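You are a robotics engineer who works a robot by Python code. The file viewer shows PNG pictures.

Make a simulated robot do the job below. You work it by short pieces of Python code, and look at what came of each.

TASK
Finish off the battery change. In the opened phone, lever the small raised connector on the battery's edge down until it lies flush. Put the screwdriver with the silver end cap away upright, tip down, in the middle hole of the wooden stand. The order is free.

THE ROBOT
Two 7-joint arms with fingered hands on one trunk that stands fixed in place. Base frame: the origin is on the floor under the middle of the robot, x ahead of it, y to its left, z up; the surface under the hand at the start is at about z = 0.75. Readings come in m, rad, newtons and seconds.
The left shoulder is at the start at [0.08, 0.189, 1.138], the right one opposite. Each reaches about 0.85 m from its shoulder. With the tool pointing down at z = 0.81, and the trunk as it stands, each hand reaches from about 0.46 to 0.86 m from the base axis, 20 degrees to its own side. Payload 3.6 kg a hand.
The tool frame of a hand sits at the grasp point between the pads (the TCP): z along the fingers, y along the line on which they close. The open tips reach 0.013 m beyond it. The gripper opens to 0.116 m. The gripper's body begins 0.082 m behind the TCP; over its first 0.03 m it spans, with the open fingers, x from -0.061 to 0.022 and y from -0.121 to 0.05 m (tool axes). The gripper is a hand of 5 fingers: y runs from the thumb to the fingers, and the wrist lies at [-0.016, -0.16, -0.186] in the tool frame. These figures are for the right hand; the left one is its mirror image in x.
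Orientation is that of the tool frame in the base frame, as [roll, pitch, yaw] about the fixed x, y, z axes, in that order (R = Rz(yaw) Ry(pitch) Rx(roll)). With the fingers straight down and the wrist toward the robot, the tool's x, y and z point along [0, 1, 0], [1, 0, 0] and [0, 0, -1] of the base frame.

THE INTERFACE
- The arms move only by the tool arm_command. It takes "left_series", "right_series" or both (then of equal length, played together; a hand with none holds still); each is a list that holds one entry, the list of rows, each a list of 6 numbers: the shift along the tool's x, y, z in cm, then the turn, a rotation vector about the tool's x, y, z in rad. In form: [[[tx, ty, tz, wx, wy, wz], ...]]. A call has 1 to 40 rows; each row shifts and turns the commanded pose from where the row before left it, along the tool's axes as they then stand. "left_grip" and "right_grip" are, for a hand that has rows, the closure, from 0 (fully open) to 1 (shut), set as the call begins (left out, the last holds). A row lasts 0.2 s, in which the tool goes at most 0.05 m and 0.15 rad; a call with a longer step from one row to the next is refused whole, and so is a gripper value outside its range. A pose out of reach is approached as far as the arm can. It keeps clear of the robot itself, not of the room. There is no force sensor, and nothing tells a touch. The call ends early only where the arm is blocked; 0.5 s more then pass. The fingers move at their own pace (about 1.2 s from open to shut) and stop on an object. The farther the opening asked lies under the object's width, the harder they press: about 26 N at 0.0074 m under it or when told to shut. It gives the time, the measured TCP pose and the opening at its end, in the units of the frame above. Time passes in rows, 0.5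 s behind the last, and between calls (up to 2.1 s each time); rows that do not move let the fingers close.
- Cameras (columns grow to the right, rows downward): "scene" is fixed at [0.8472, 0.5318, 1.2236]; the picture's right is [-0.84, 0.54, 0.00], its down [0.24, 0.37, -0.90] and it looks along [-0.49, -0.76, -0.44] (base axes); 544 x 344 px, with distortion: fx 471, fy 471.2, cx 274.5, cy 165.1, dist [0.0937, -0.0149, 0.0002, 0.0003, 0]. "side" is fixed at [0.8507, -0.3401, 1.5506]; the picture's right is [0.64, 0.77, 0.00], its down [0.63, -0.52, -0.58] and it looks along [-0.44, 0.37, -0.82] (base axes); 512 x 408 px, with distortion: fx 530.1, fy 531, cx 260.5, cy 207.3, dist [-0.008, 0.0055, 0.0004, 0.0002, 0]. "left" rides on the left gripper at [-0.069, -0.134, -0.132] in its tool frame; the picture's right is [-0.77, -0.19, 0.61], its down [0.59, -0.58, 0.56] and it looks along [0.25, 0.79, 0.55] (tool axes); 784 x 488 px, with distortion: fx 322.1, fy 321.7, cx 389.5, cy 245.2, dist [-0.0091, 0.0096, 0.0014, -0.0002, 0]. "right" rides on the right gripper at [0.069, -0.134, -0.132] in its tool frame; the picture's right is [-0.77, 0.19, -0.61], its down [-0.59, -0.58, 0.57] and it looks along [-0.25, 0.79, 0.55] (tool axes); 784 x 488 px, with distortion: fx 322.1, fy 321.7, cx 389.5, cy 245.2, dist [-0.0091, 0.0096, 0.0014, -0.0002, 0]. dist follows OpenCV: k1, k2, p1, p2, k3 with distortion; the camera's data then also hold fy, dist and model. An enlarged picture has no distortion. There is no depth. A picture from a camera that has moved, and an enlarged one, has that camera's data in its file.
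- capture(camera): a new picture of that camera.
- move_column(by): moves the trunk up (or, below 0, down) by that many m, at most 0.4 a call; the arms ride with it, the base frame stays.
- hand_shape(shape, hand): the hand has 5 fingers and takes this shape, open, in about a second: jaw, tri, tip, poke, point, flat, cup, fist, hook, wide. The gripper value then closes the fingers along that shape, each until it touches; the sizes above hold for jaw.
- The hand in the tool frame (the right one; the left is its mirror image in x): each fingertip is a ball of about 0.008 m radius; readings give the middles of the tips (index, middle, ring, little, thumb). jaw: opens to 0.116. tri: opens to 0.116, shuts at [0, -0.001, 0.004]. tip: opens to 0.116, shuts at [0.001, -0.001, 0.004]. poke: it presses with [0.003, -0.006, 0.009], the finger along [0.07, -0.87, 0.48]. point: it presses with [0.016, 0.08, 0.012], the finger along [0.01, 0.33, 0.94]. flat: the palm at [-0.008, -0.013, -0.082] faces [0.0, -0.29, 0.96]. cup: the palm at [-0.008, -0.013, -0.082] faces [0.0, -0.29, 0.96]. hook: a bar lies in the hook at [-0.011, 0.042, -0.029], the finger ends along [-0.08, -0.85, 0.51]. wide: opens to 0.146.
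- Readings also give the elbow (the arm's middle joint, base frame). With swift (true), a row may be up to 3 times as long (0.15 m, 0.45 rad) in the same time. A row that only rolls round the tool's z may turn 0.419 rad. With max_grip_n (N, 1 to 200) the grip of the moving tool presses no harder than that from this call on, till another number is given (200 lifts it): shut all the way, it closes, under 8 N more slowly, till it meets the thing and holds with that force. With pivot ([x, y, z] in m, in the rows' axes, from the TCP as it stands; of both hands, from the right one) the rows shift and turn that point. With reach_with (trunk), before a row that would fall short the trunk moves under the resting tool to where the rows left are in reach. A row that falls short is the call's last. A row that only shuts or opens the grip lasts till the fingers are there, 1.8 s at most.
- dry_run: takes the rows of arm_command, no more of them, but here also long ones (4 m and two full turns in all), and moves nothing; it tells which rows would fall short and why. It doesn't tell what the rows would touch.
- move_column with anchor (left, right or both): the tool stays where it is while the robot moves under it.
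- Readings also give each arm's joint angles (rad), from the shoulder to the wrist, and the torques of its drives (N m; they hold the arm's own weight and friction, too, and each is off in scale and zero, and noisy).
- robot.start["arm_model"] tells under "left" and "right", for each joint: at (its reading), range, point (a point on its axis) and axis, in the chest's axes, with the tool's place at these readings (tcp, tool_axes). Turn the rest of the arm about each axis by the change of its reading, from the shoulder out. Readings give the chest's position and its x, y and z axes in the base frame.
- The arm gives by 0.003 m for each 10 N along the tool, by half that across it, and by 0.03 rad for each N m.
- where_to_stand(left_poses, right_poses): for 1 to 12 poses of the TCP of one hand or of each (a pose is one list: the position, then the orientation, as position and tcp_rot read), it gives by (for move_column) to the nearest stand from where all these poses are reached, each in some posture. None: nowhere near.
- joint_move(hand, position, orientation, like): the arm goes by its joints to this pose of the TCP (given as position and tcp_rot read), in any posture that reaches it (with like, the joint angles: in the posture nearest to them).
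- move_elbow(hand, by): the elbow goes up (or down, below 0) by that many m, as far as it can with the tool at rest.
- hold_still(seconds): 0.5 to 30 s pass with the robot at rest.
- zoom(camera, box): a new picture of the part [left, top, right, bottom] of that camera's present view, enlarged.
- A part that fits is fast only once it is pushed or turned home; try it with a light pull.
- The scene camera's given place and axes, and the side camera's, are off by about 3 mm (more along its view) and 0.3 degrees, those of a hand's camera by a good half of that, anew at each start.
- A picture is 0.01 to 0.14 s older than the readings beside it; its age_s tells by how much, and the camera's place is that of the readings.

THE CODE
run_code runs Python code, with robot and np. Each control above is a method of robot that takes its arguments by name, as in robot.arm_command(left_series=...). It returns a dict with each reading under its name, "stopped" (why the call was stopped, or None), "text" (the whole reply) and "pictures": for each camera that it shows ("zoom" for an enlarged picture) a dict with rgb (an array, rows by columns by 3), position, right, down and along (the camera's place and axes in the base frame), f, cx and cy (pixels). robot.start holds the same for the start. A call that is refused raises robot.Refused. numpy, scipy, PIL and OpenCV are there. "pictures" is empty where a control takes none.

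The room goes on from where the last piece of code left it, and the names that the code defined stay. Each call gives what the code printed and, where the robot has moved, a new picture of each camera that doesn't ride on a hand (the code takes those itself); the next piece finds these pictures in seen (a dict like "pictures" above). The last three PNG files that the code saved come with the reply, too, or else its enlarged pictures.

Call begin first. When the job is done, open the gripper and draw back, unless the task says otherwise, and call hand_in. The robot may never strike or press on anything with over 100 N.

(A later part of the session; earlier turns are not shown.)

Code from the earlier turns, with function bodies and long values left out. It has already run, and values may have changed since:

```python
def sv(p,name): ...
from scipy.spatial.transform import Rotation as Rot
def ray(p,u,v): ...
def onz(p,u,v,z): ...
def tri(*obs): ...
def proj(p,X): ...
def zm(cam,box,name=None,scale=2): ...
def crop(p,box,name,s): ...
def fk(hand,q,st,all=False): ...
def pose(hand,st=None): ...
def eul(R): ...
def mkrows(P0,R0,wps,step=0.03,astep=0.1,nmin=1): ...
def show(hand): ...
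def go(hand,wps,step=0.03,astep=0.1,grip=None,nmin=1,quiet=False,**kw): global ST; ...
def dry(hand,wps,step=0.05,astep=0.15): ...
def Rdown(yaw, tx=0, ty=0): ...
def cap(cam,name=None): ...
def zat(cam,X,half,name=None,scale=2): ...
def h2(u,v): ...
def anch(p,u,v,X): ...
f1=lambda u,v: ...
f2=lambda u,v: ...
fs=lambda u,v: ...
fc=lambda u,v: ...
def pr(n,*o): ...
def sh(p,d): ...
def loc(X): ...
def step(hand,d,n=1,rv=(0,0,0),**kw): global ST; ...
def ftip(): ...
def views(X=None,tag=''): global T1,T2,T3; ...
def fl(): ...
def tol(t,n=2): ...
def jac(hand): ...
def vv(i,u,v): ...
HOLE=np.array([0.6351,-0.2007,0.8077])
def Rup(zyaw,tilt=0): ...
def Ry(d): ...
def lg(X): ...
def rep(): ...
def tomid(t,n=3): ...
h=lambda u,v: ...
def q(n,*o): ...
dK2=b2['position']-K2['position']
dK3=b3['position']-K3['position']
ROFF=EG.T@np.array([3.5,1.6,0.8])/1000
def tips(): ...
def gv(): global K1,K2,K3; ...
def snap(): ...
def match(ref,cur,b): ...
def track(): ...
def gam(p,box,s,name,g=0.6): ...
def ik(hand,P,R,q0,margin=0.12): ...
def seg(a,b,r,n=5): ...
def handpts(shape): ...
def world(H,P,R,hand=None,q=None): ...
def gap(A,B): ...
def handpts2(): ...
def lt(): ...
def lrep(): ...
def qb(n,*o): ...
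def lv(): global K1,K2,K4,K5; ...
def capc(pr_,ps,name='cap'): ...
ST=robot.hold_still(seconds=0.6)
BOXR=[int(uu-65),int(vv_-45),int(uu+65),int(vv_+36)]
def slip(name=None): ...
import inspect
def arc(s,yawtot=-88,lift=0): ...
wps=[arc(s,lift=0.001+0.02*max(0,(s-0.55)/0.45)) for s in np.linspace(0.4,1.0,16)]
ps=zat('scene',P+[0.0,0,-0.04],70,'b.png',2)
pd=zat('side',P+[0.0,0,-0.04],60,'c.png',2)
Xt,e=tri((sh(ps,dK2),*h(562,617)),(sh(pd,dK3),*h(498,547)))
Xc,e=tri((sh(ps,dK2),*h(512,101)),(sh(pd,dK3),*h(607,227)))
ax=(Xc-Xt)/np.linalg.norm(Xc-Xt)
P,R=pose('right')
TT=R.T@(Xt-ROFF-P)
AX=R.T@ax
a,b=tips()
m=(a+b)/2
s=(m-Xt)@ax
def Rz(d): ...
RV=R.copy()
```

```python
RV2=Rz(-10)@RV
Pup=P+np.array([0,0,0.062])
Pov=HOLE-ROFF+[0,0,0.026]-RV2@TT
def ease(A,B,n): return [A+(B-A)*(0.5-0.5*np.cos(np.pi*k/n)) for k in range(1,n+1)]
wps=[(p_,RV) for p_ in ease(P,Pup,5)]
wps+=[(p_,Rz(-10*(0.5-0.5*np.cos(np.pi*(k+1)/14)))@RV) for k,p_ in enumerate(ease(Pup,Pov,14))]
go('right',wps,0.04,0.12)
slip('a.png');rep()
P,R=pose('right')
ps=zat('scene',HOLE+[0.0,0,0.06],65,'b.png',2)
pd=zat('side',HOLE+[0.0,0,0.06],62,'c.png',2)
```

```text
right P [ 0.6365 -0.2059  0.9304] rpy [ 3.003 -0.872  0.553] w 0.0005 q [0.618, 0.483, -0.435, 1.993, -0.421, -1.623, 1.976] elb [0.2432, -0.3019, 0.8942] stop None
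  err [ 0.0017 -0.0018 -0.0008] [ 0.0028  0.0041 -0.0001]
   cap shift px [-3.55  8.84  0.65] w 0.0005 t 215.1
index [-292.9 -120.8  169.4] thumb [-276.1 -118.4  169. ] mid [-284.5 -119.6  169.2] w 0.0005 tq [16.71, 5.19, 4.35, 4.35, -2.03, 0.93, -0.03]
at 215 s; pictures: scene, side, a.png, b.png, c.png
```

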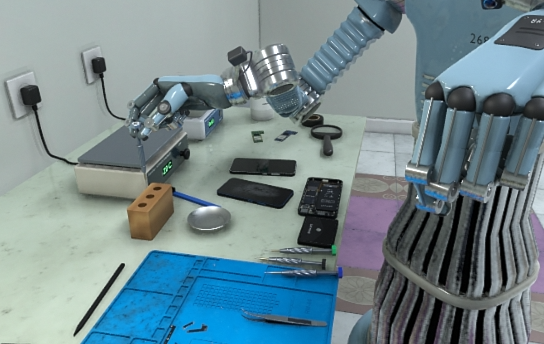

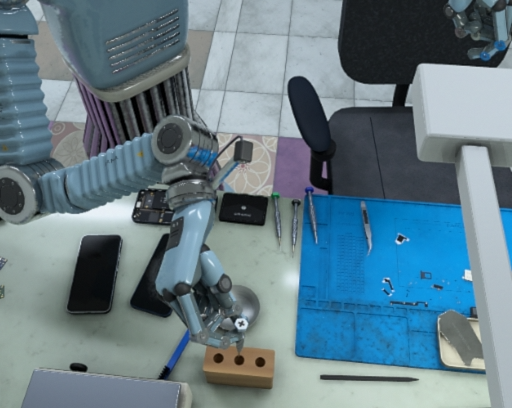

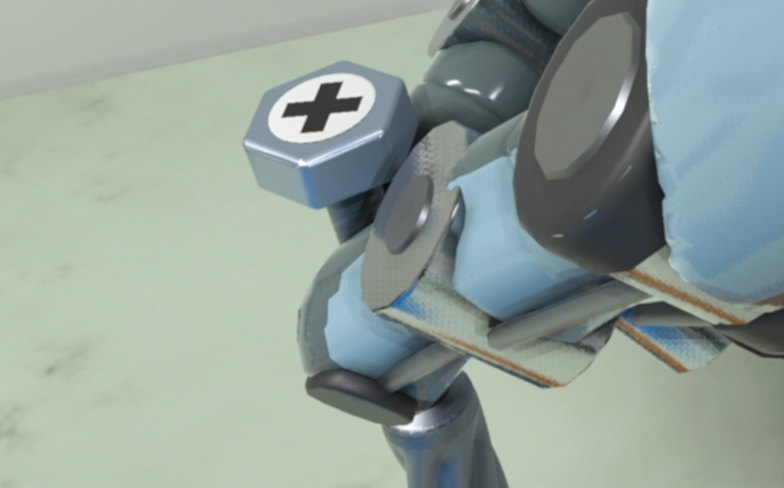

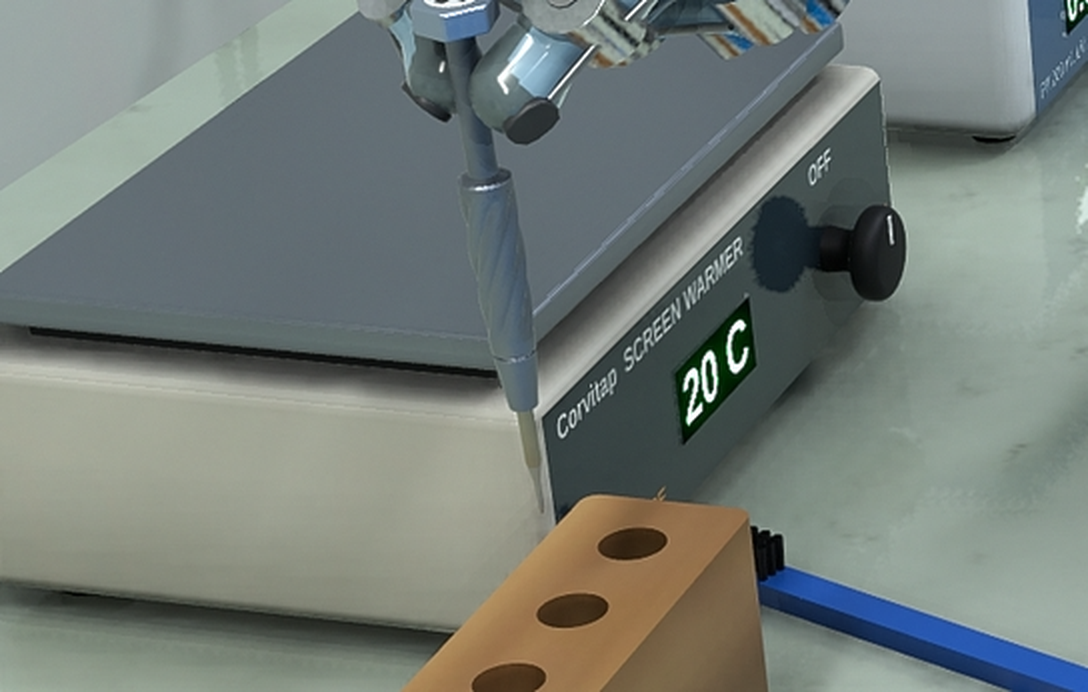

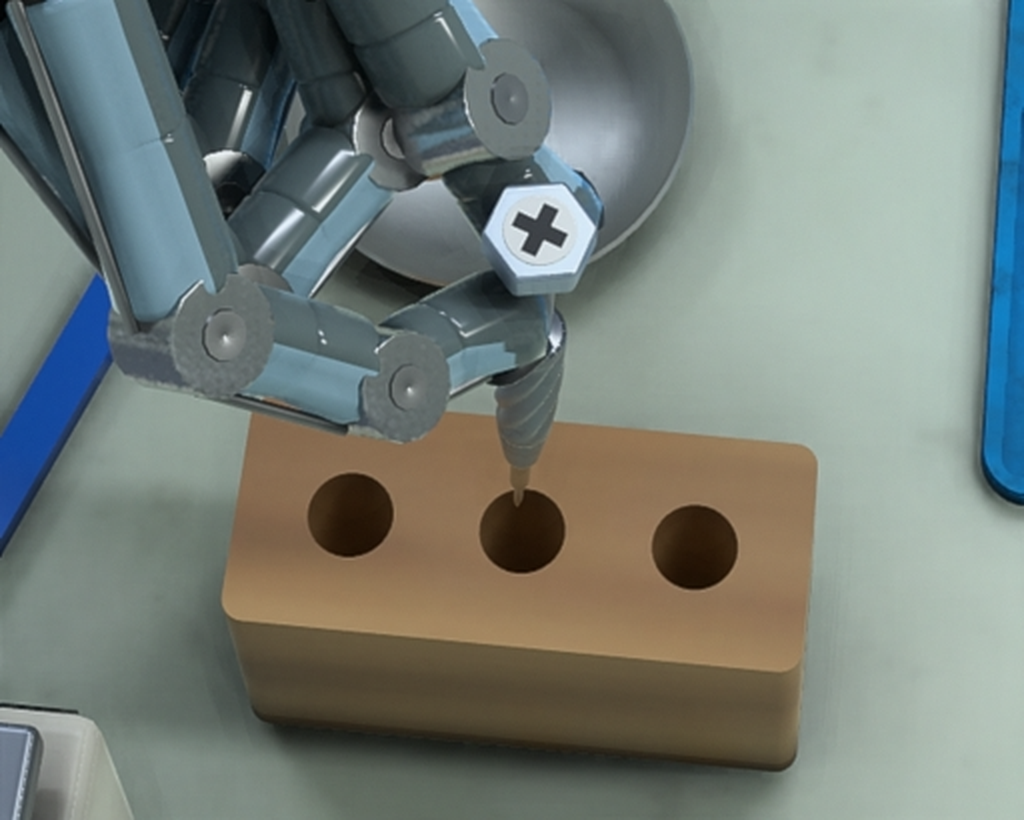

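```python
Xt,e=tri((sh(ps,dK2),*h(543,512)),(sh(pd,dK3),*h(517,505)));print(Xt,e)
Xh,e=tri((sh(ps,dK2),*h(572,610)),(sh(pd,dK3),*h(522,531)));print(Xh,e)
Xc,e=tri((sh(ps,dK2),*h(453,-6)),(sh(pd,dK3),*h(540,229)));print(Xc,e,np.linalg.norm(Xc-Xt))
ax=(Xc-Xt)/np.linalg.norm(Xc-Xt);print('axis',ax,np.degrees(np.arccos(ax[2])))
print('tip-hole mm',(Xt-Xh)*1000)
print(ST['right_fingertips'])
```

```text
[ 0.6375 -0.2035  0.8304] [0.0007, 0.0007]
[ 0.6348 -0.2012  0.8072] [0.0007, 0.0007]
[ 0.6428 -0.1981  0.9484] [0.0009, 0.0009] 0.11823402989959621
axis [0.0446 0.0449 0.998 ] 3.6278180256286023
tip-hole mm [ 2.7277 -2.2657 23.201 ]
[[0.0016, 0.0081, 0.0049], [-0.0097, -0.0191, -0.0424], [-0.0262, -0.0246, -0.0657], [-0.0379, -0.0268, -0.072], [0.0016, -0.0088, 0.0032]]
at 215 s; pictures: none, as the robot has not moved
```

```python
P,R=pose('right')
A=P+np.array([-0.0039,0.0011,-0.010])
wps=[(P+(A-P)*0.5,R),(A,R)]+[(A+[0,0,-d],R) for d in (0.008,0.017,0.027,0.036,0.042,0.046)]
go('right',wps,0.04,0.12)
slip('a.png');rep()
ps=zat('scene',HOLE+[0.0,0,0.035],65,'b.png',2)
pd=zat('side',HOLE+[0.0,0,0.035],55,'c.png',2)
```

```text
right P [ 0.6335 -0.2049  0.8736] rpy [ 2.998 -0.871  0.558] w 0.0002 q [0.527, 0.469, -0.492, 1.916, -0.499, -1.51, 2.086] elb [0.2144, -0.3045, 0.8743] stop None
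  err [ 0.0009 -0.0001 -0.0008] [-0.0033 -0.0008  0.0012]
   cap shift px [-3.67  9.2   0.63] w 0.0002 t 217.1
index [-290.2 -122.5  112.6] thumb [-273.4 -120.2  112.2] mid [-281.8 -121.3  112.4] w 0.0002 tq [15.36, 4.62, 4.27, 5.38, -1.99, 0.85, -0.11]
at 217 s; pictures: scene, side, a.png, b.png, c.png
```

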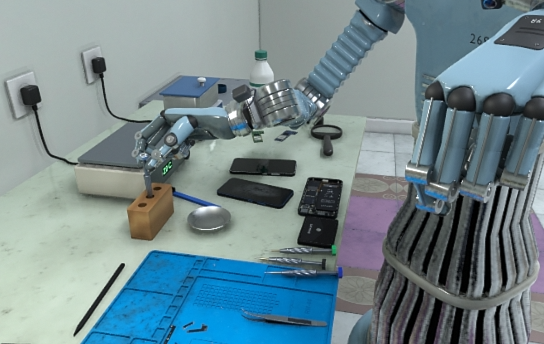

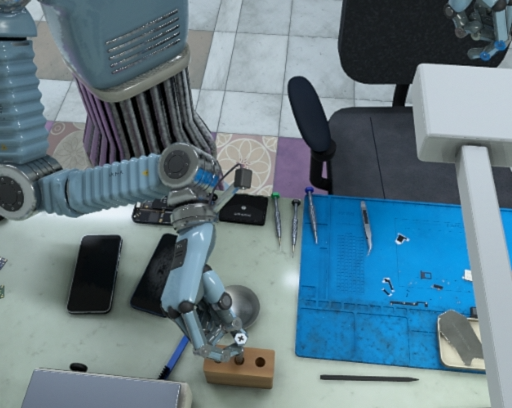

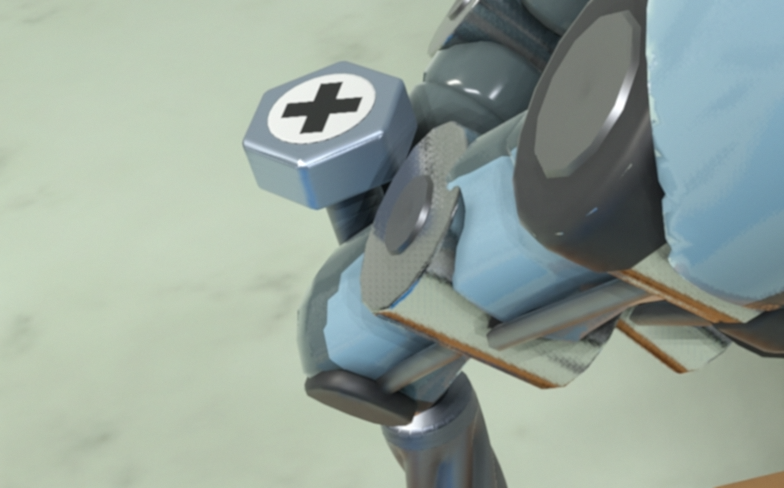

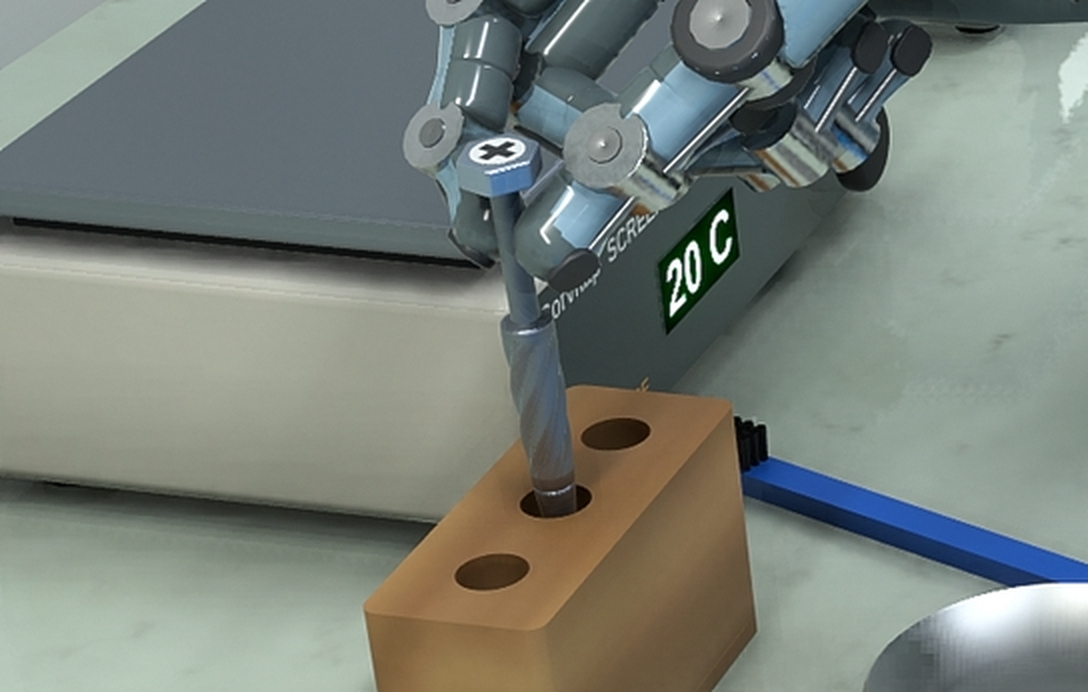

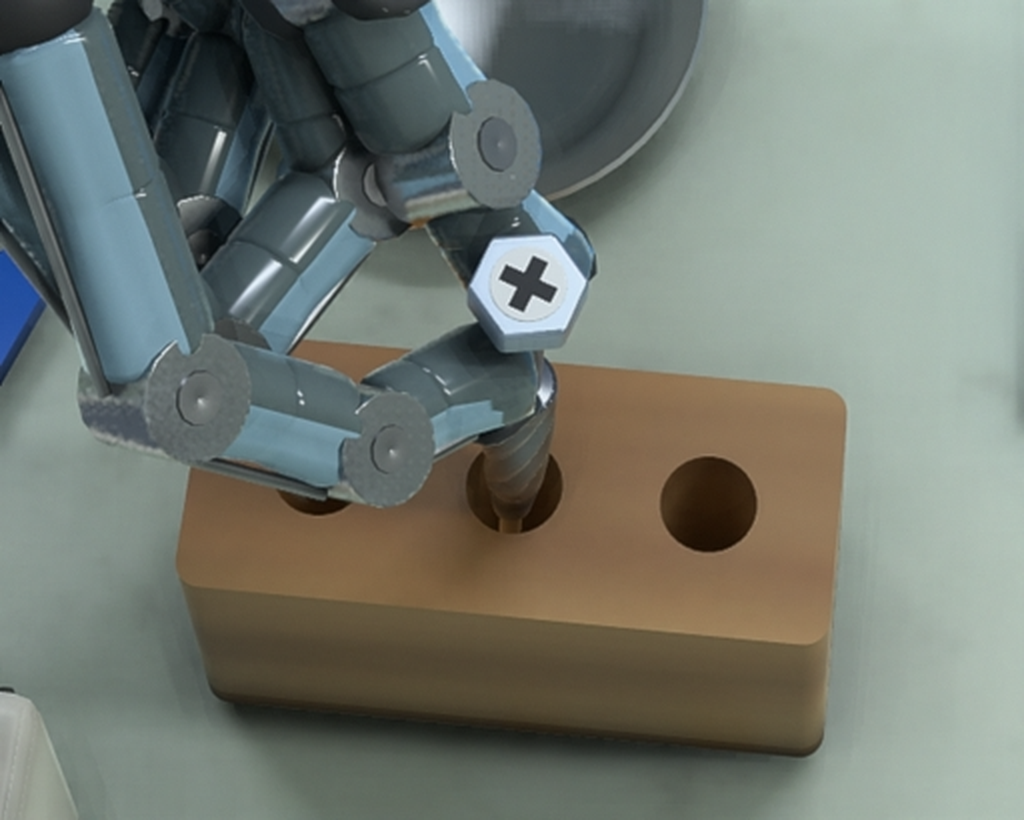

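```python
RR2=zm('right',BOXR)
TB2=(262,62,382,150)
for dz in (0.007,0.004,0.003,0.003,0.003):
    step('right',[0,0,-dz],2 if dz>0.005 else 1)
    p=zm('right',BOXR,'a.png',1);m=match(RR2,p,TB2);P,R=pose('right')
    print('  z',P[2].round(4),'depth',round((0.8736-P[2])*1000+33.6,1),'shift',np.round(m,2),ST['right_width'],ST['right_joint torques'])
    if np.hypot(m[0],m[1])>4: break
ps=zat('scene',HOLE+[0.0,0,0.03],65,'b.png',2)
pd=zat('side',HOLE+[0.0,0,0.03],55,'c.png',2)
```

```text
cmd [ 0.  0. -7.] moved [-2.5  0.4 -6.3] rot [ 0.002 -0.     0.001] None
  z 0.8673 depth 39.9 shift [-0.08 -3.1   1.  ] 0.0001 [14.93, 4.61, 4.4, 4.97, -2.14, 0.85, 0.06]
cmd [ 0.  0. -4.] moved [ 0.3 -0.5 -3.5] rot [ 0.002 -0.001 -0.001] None
  z 0.8638 depth 43.4 shift [-2.37 -9.03  0.99] 0.0002 [13.09, 4.29, 3.56, 4.6, -1.39, 0.55, -0.16]
at 218 s; pictures: scene, side, a.png, b.png, c.png
```

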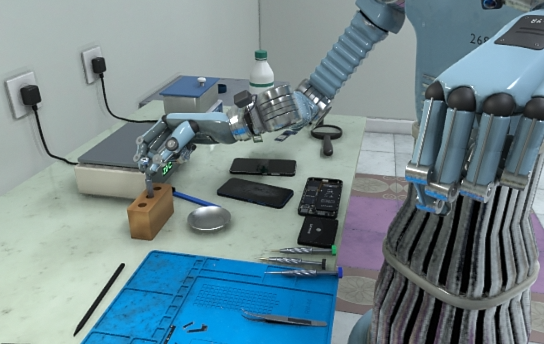

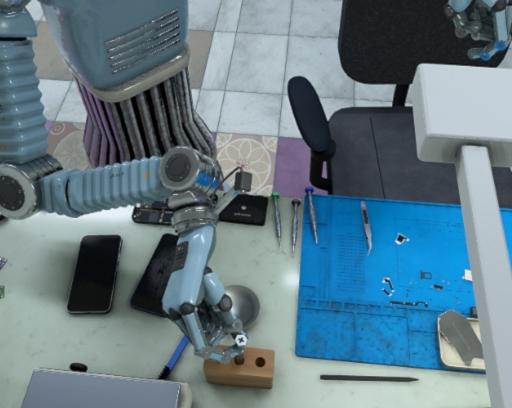

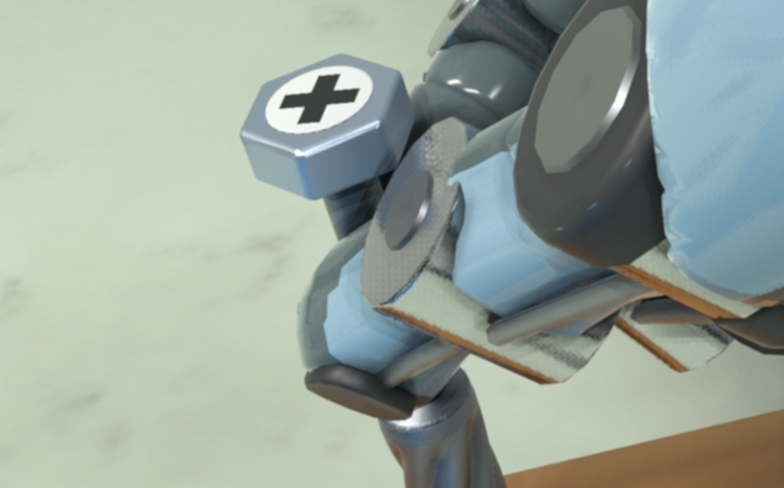

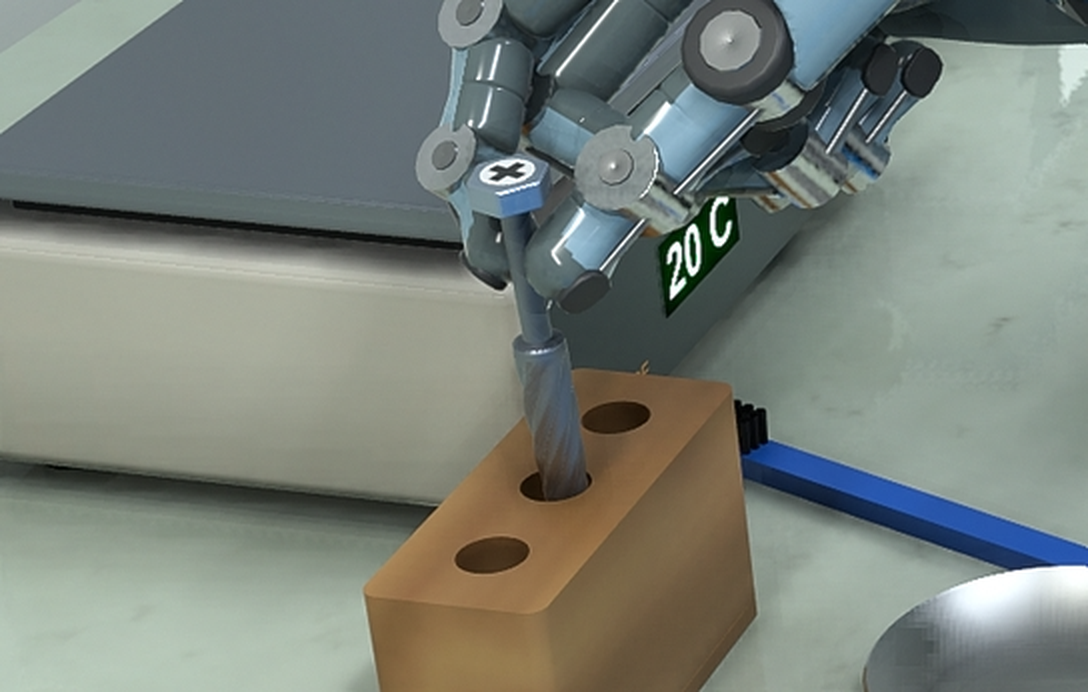

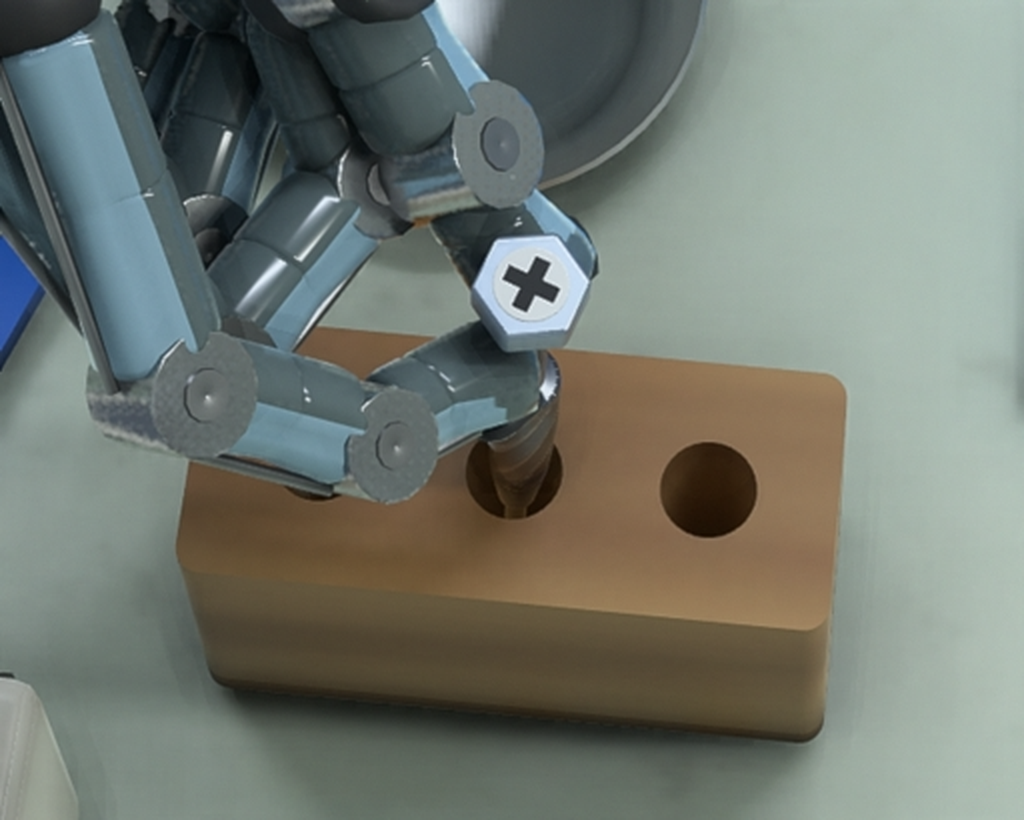

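```python
def chk():
    p=zm('right',BOXR,'a.png',1);m=match(RR2,p,TB2);P,R=pose('right')
    print('  P',P.round(4),'depth',round((0.8736-P[2])*1000+33.6,1),'shift',np.round(m,2),ST['right_width'],ST['right_joint torques']);return m
step('right',[0.0018,-0.0009,0.004],1);chk()
ps=zat('scene',HOLE+[0.0,0,0.01],25,'b.png',2)
pd=zat('side',HOLE+[0.0,0,0.01],25,'c.png',2)
```

```text
cmd [ 1.8 -0.9  4. ] moved [ 1.7 -0.5  1.3] rot [0.001 0.003 0.002] None
  P [ 0.633  -0.2055  0.8651] depth 42.1 shift [-0.16 -4.2   0.99] 0.0002 [15.8, 6.08, 4.28, 5.2, -1.99, 0.77, -0.07]
at 219 s; pictures: scene, side, a.png, b.png, c.png
```

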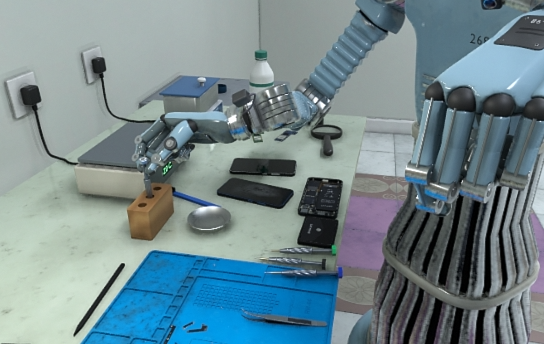

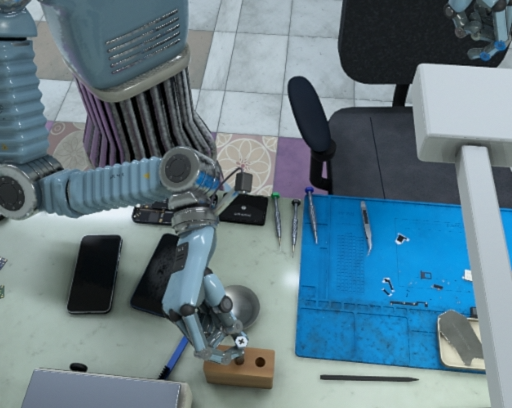

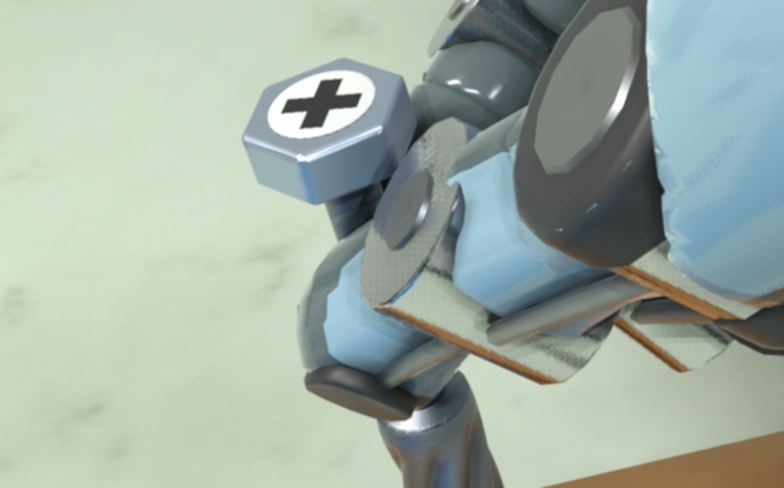

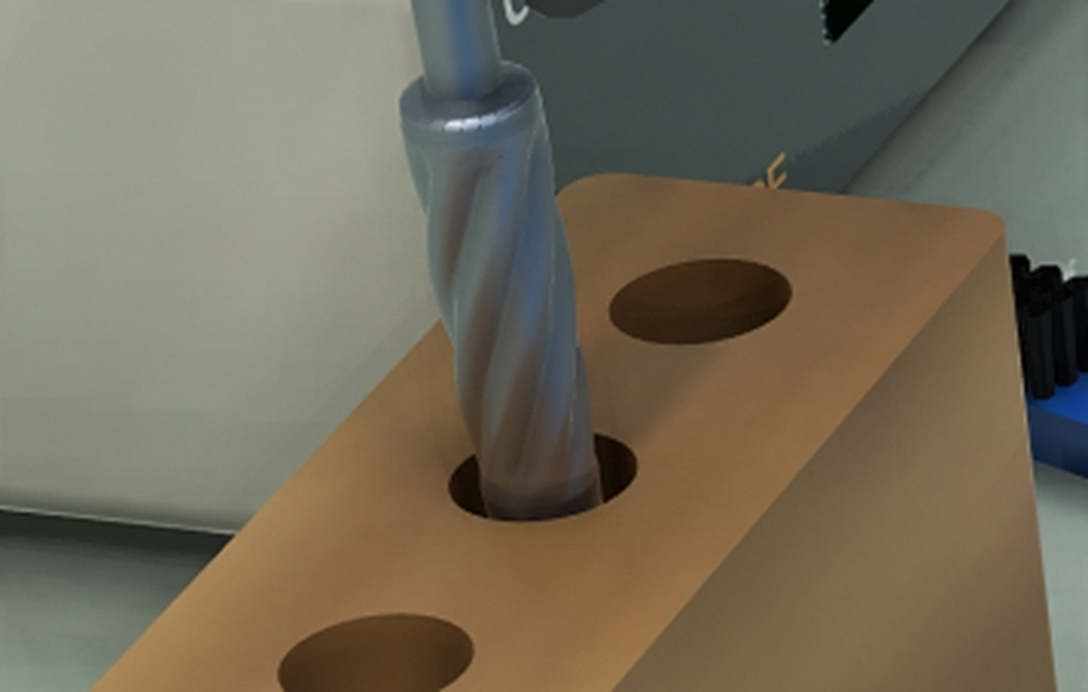

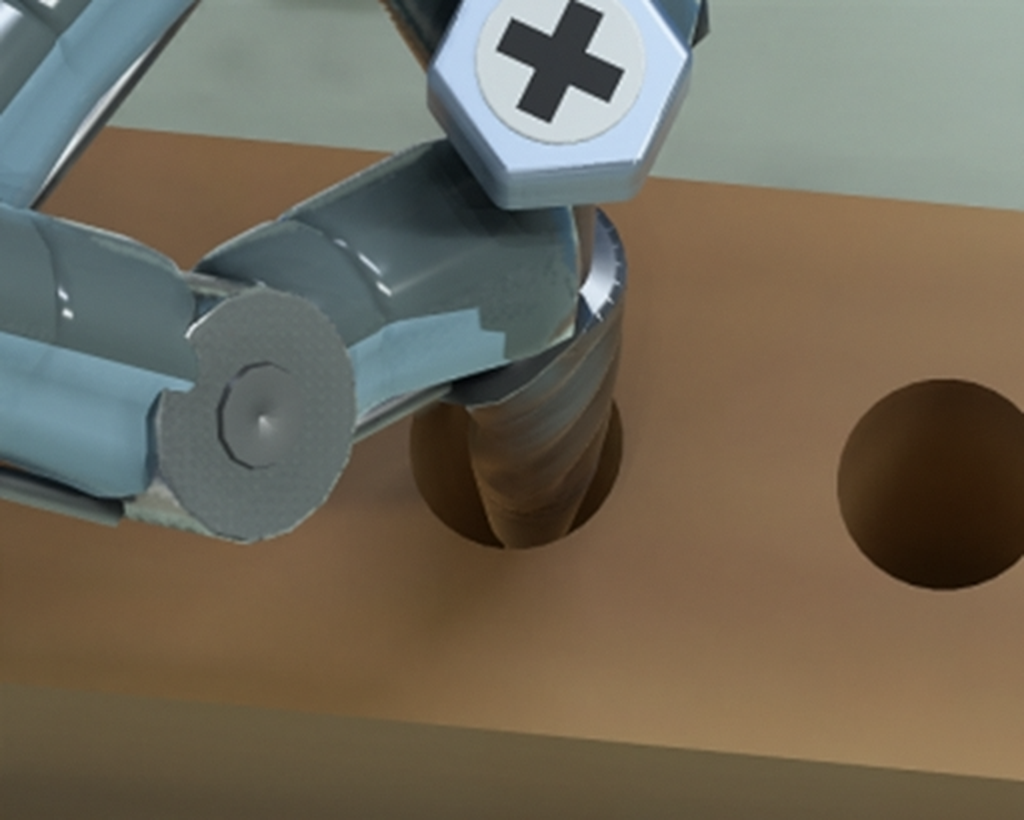

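```python
for k in range(5):
    step('right',[-0.0003*(k==0),-0.0006*(k==0),-0.003],1);m=chk()
    if m[1]<-8 or ST['right_joint torques'][4]>-1.55: break
ps=zat('scene',HOLE+[0.0,0,0.03],65,'b.png',2)
pd=zat('side',HOLE+[0.0,0,0.03],55,'c.png',2)
```

```text
cmd [-0.3 -0.6 -3. ] moved [ 0.6 -0.4  0.9] rot [-0.001 -0.001 -0.003] None
  P [ 0.6336 -0.2059  0.866 ] depth 41.2 shift [-0.4  -4.47  0.99] 0.0003 [15.23, 4.42, 4.21, 4.96, -2.17, 0.92, 0.01]
cmd [-0. -0. -3.] moved [-0.7 -0.4 -4. ] rot [-0.001 -0.001 -0.001] None
  P [ 0.6329 -0.2063  0.862 ] depth 45.2 shift [-0.12 -4.59  0.99] 0.0003 [15.15, 4.59, 4.5, 5.34, -2.12, 0.87, -0.07]
cmd [-0. -0. -3.] moved [ 0.9  0.3 -3.9] rot [ 0.001 -0.001  0.004] None
  P [ 0.6338 -0.206   0.8581] depth 49.1 shift [-1.05 -4.4   0.99] 0.0003 [15.05, 5.67, 4.37, 5.42, -2.07, 0.85, -0.02]
cmd [-0. -0. -3.] moved [ 0.7 -0.6 -3.2] rot [-0.001  0.001 -0.002] None
  P [ 0.6345 -0.2066  0.8549] depth 52.3 shift [-0.58 -4.64  0.99] 0.0003 [15.13, 4.58, 4.34, 5.23, -2.11, 0.83, -0.07]
cmd [-0. -0. -3.] moved [-1.9  1.2 -1.6] rot [ 0.002 -0.004 -0.001] None
  P [ 0.6326 -0.2054  0.8533] depth 53.9 shift [-2.36 -8.76  0.99] 0.0004 [13.0, 4.25, 3.69, 4.3, -1.41, 0.42, -0.14]
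at 221 s; pictures: scene, side, a.png, b.png, c.png
```

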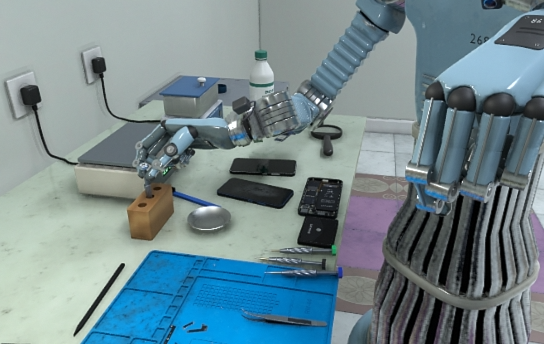

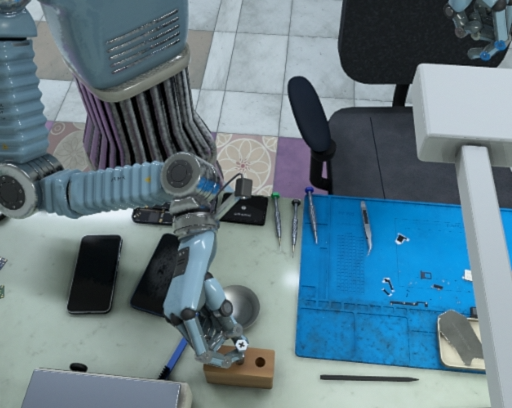

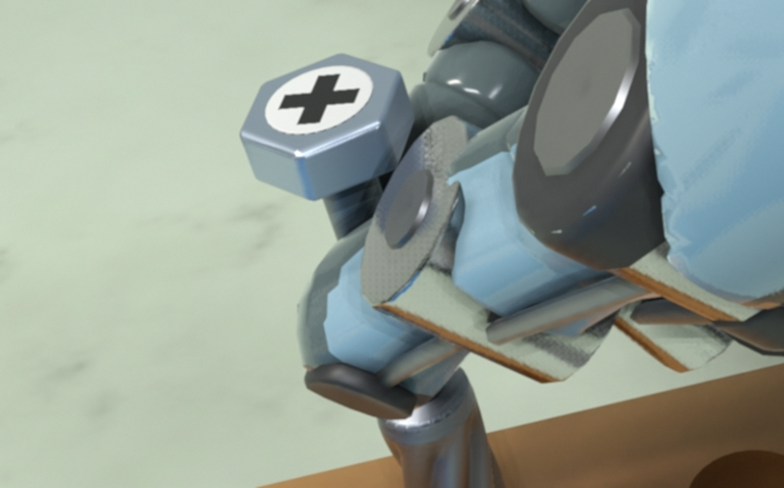

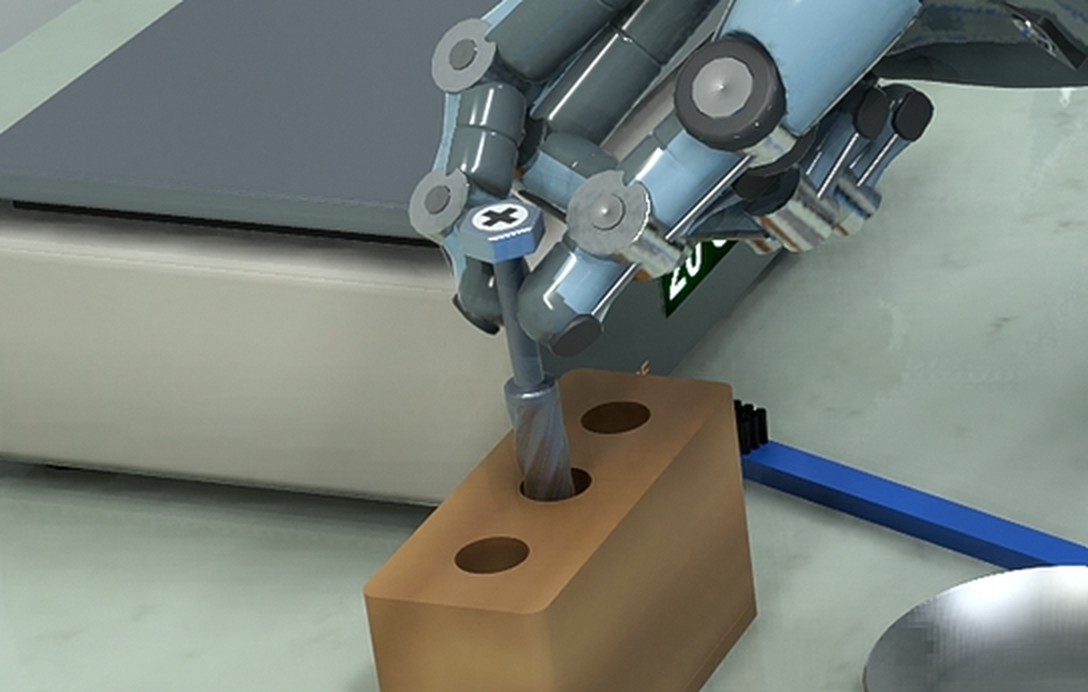

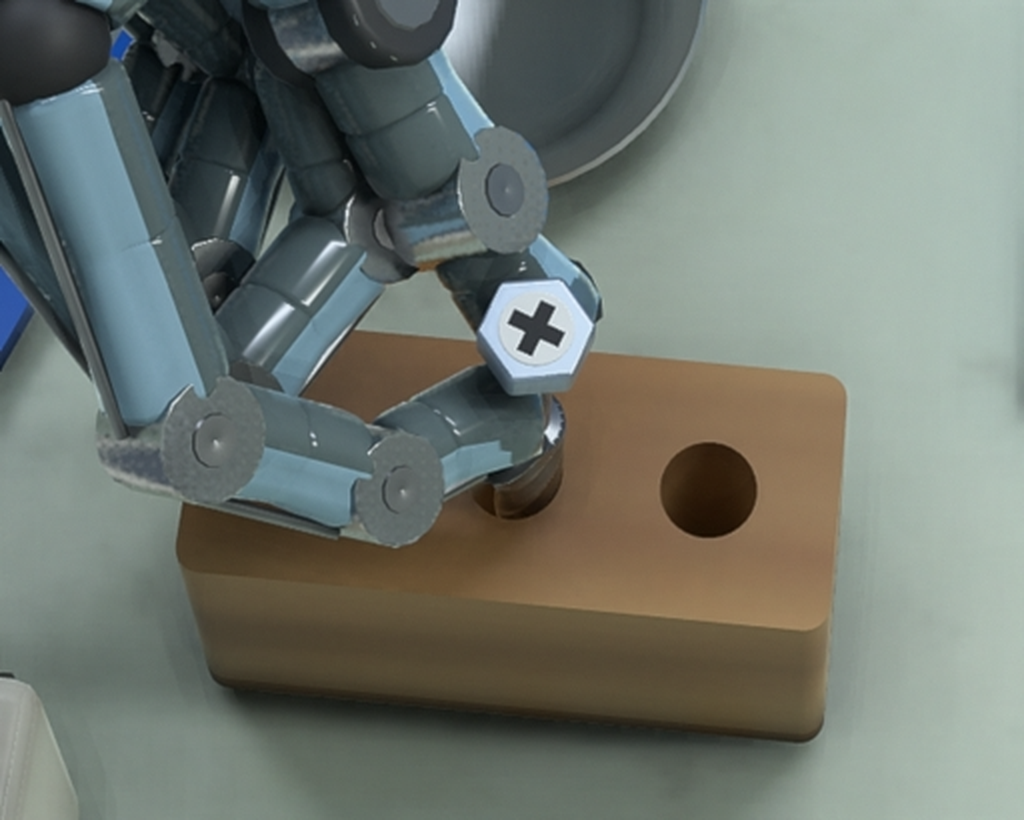

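```python
ST=robot.arm_command(right_series=[[[0,0,0,0,0,0]]*3],right_grip=0.68)
show('right');print(ST['right_fingertips'])
ps=zat('scene',HOLE+[0.0,0,0.03],65,'b.png',2)
pd=zat('side',HOLE+[0.0,0,0.03],55,'c.png',2)
cap('right','a.png');
```

```text
right P [ 0.6333 -0.205   0.8522] rpy [ 3.002 -0.871  0.555] w 0.0396 q [0.501, 0.457, -0.501, 1.871, -0.529, -1.457, 2.121] elb [0.2098, -0.3005, 0.8748] stop None
[[-0.0006, 0.0264, 0.0048], [-0.0088, -0.0189, -0.0413], [-0.0258, -0.0258, -0.0514], [-0.0372, -0.029, -0.0607], [0.0018, -0.0293, 0.0055]]
at 223 s; pictures: scene, side, b.png, c.png, a.png
```

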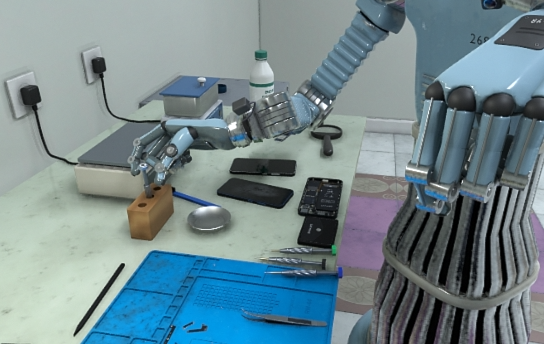

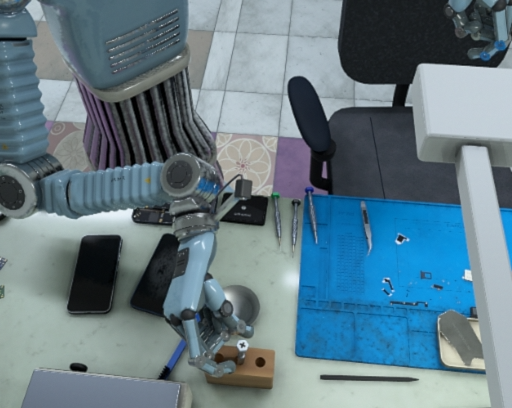

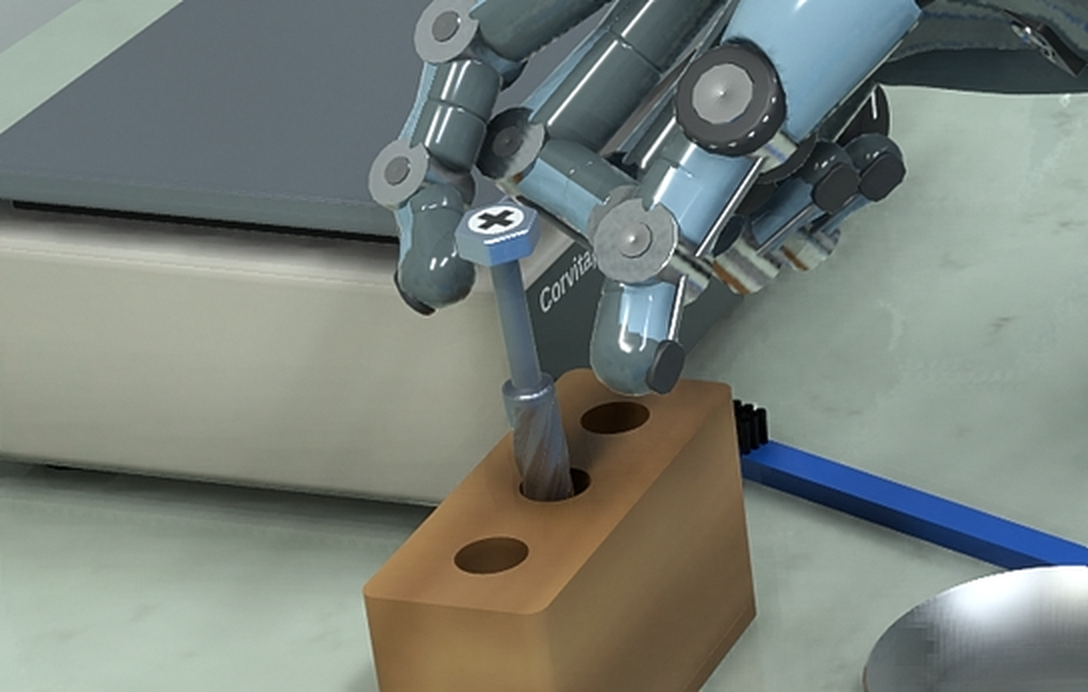

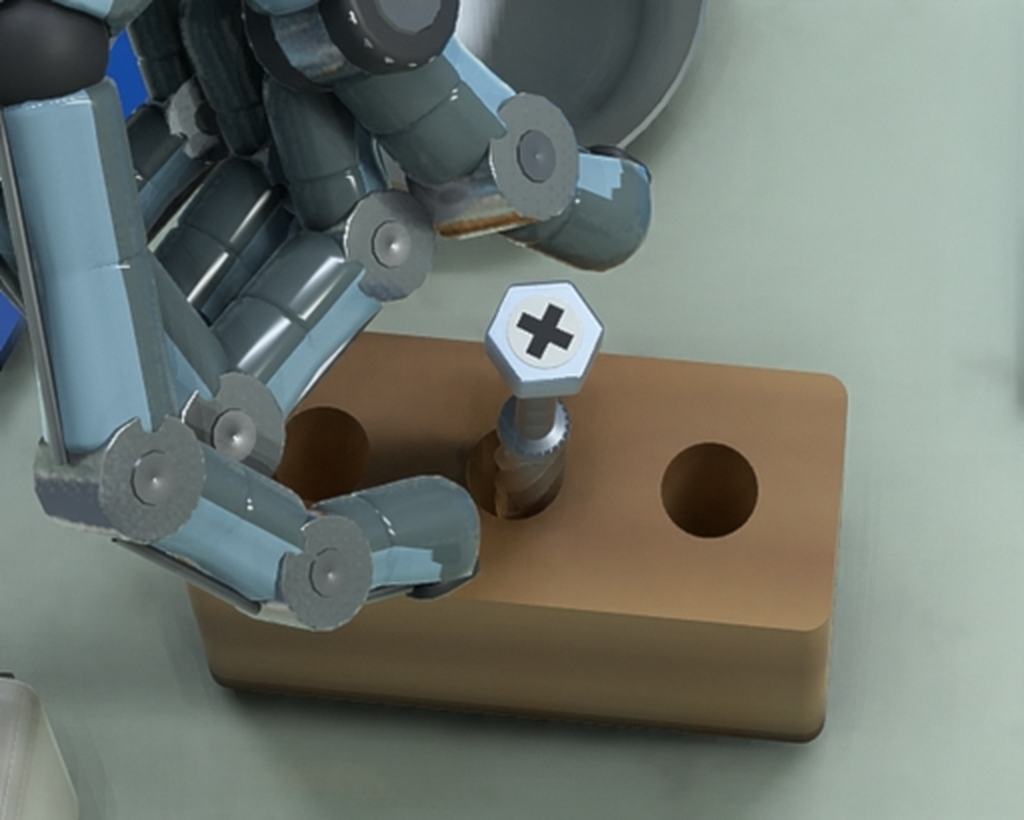

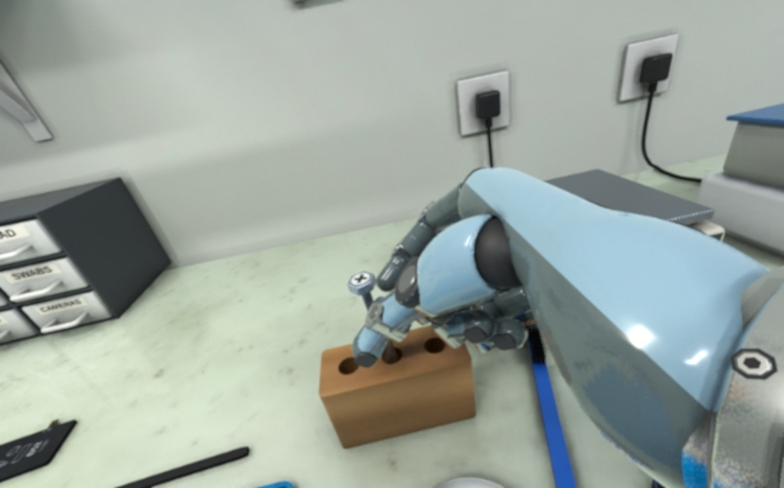

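```python
P,R=pose('right')
A=P-R[:,2]*0.05
B=A+np.array([-0.04,-0.0,0.09])
go('right',[(A,R),(B,R)],0.015,0.1)
ps=zat('scene',HOLE+[0.0,0,0.02],55,'b.png',2)
pd=zat('side',HOLE+[0.0,0,0.02],50,'c.png',2)
zm('side',[130,180,220,240],'a.png',2);
```

```text
right P [ 0.5566 -0.2186  0.9744] rpy [ 3.001 -0.873  0.555] w 0.0396 q [0.538, 0.536, -0.387, 2.346, -0.412, -1.855, 1.855] elb [0.2231, -0.3249, 0.8895] stop None
  err [-0.0008  0.0004  0.0003] [ 0.0005 -0.002  -0.0008]
at 226 s; pictures: scene, side, b.png, c.png, a.png
```

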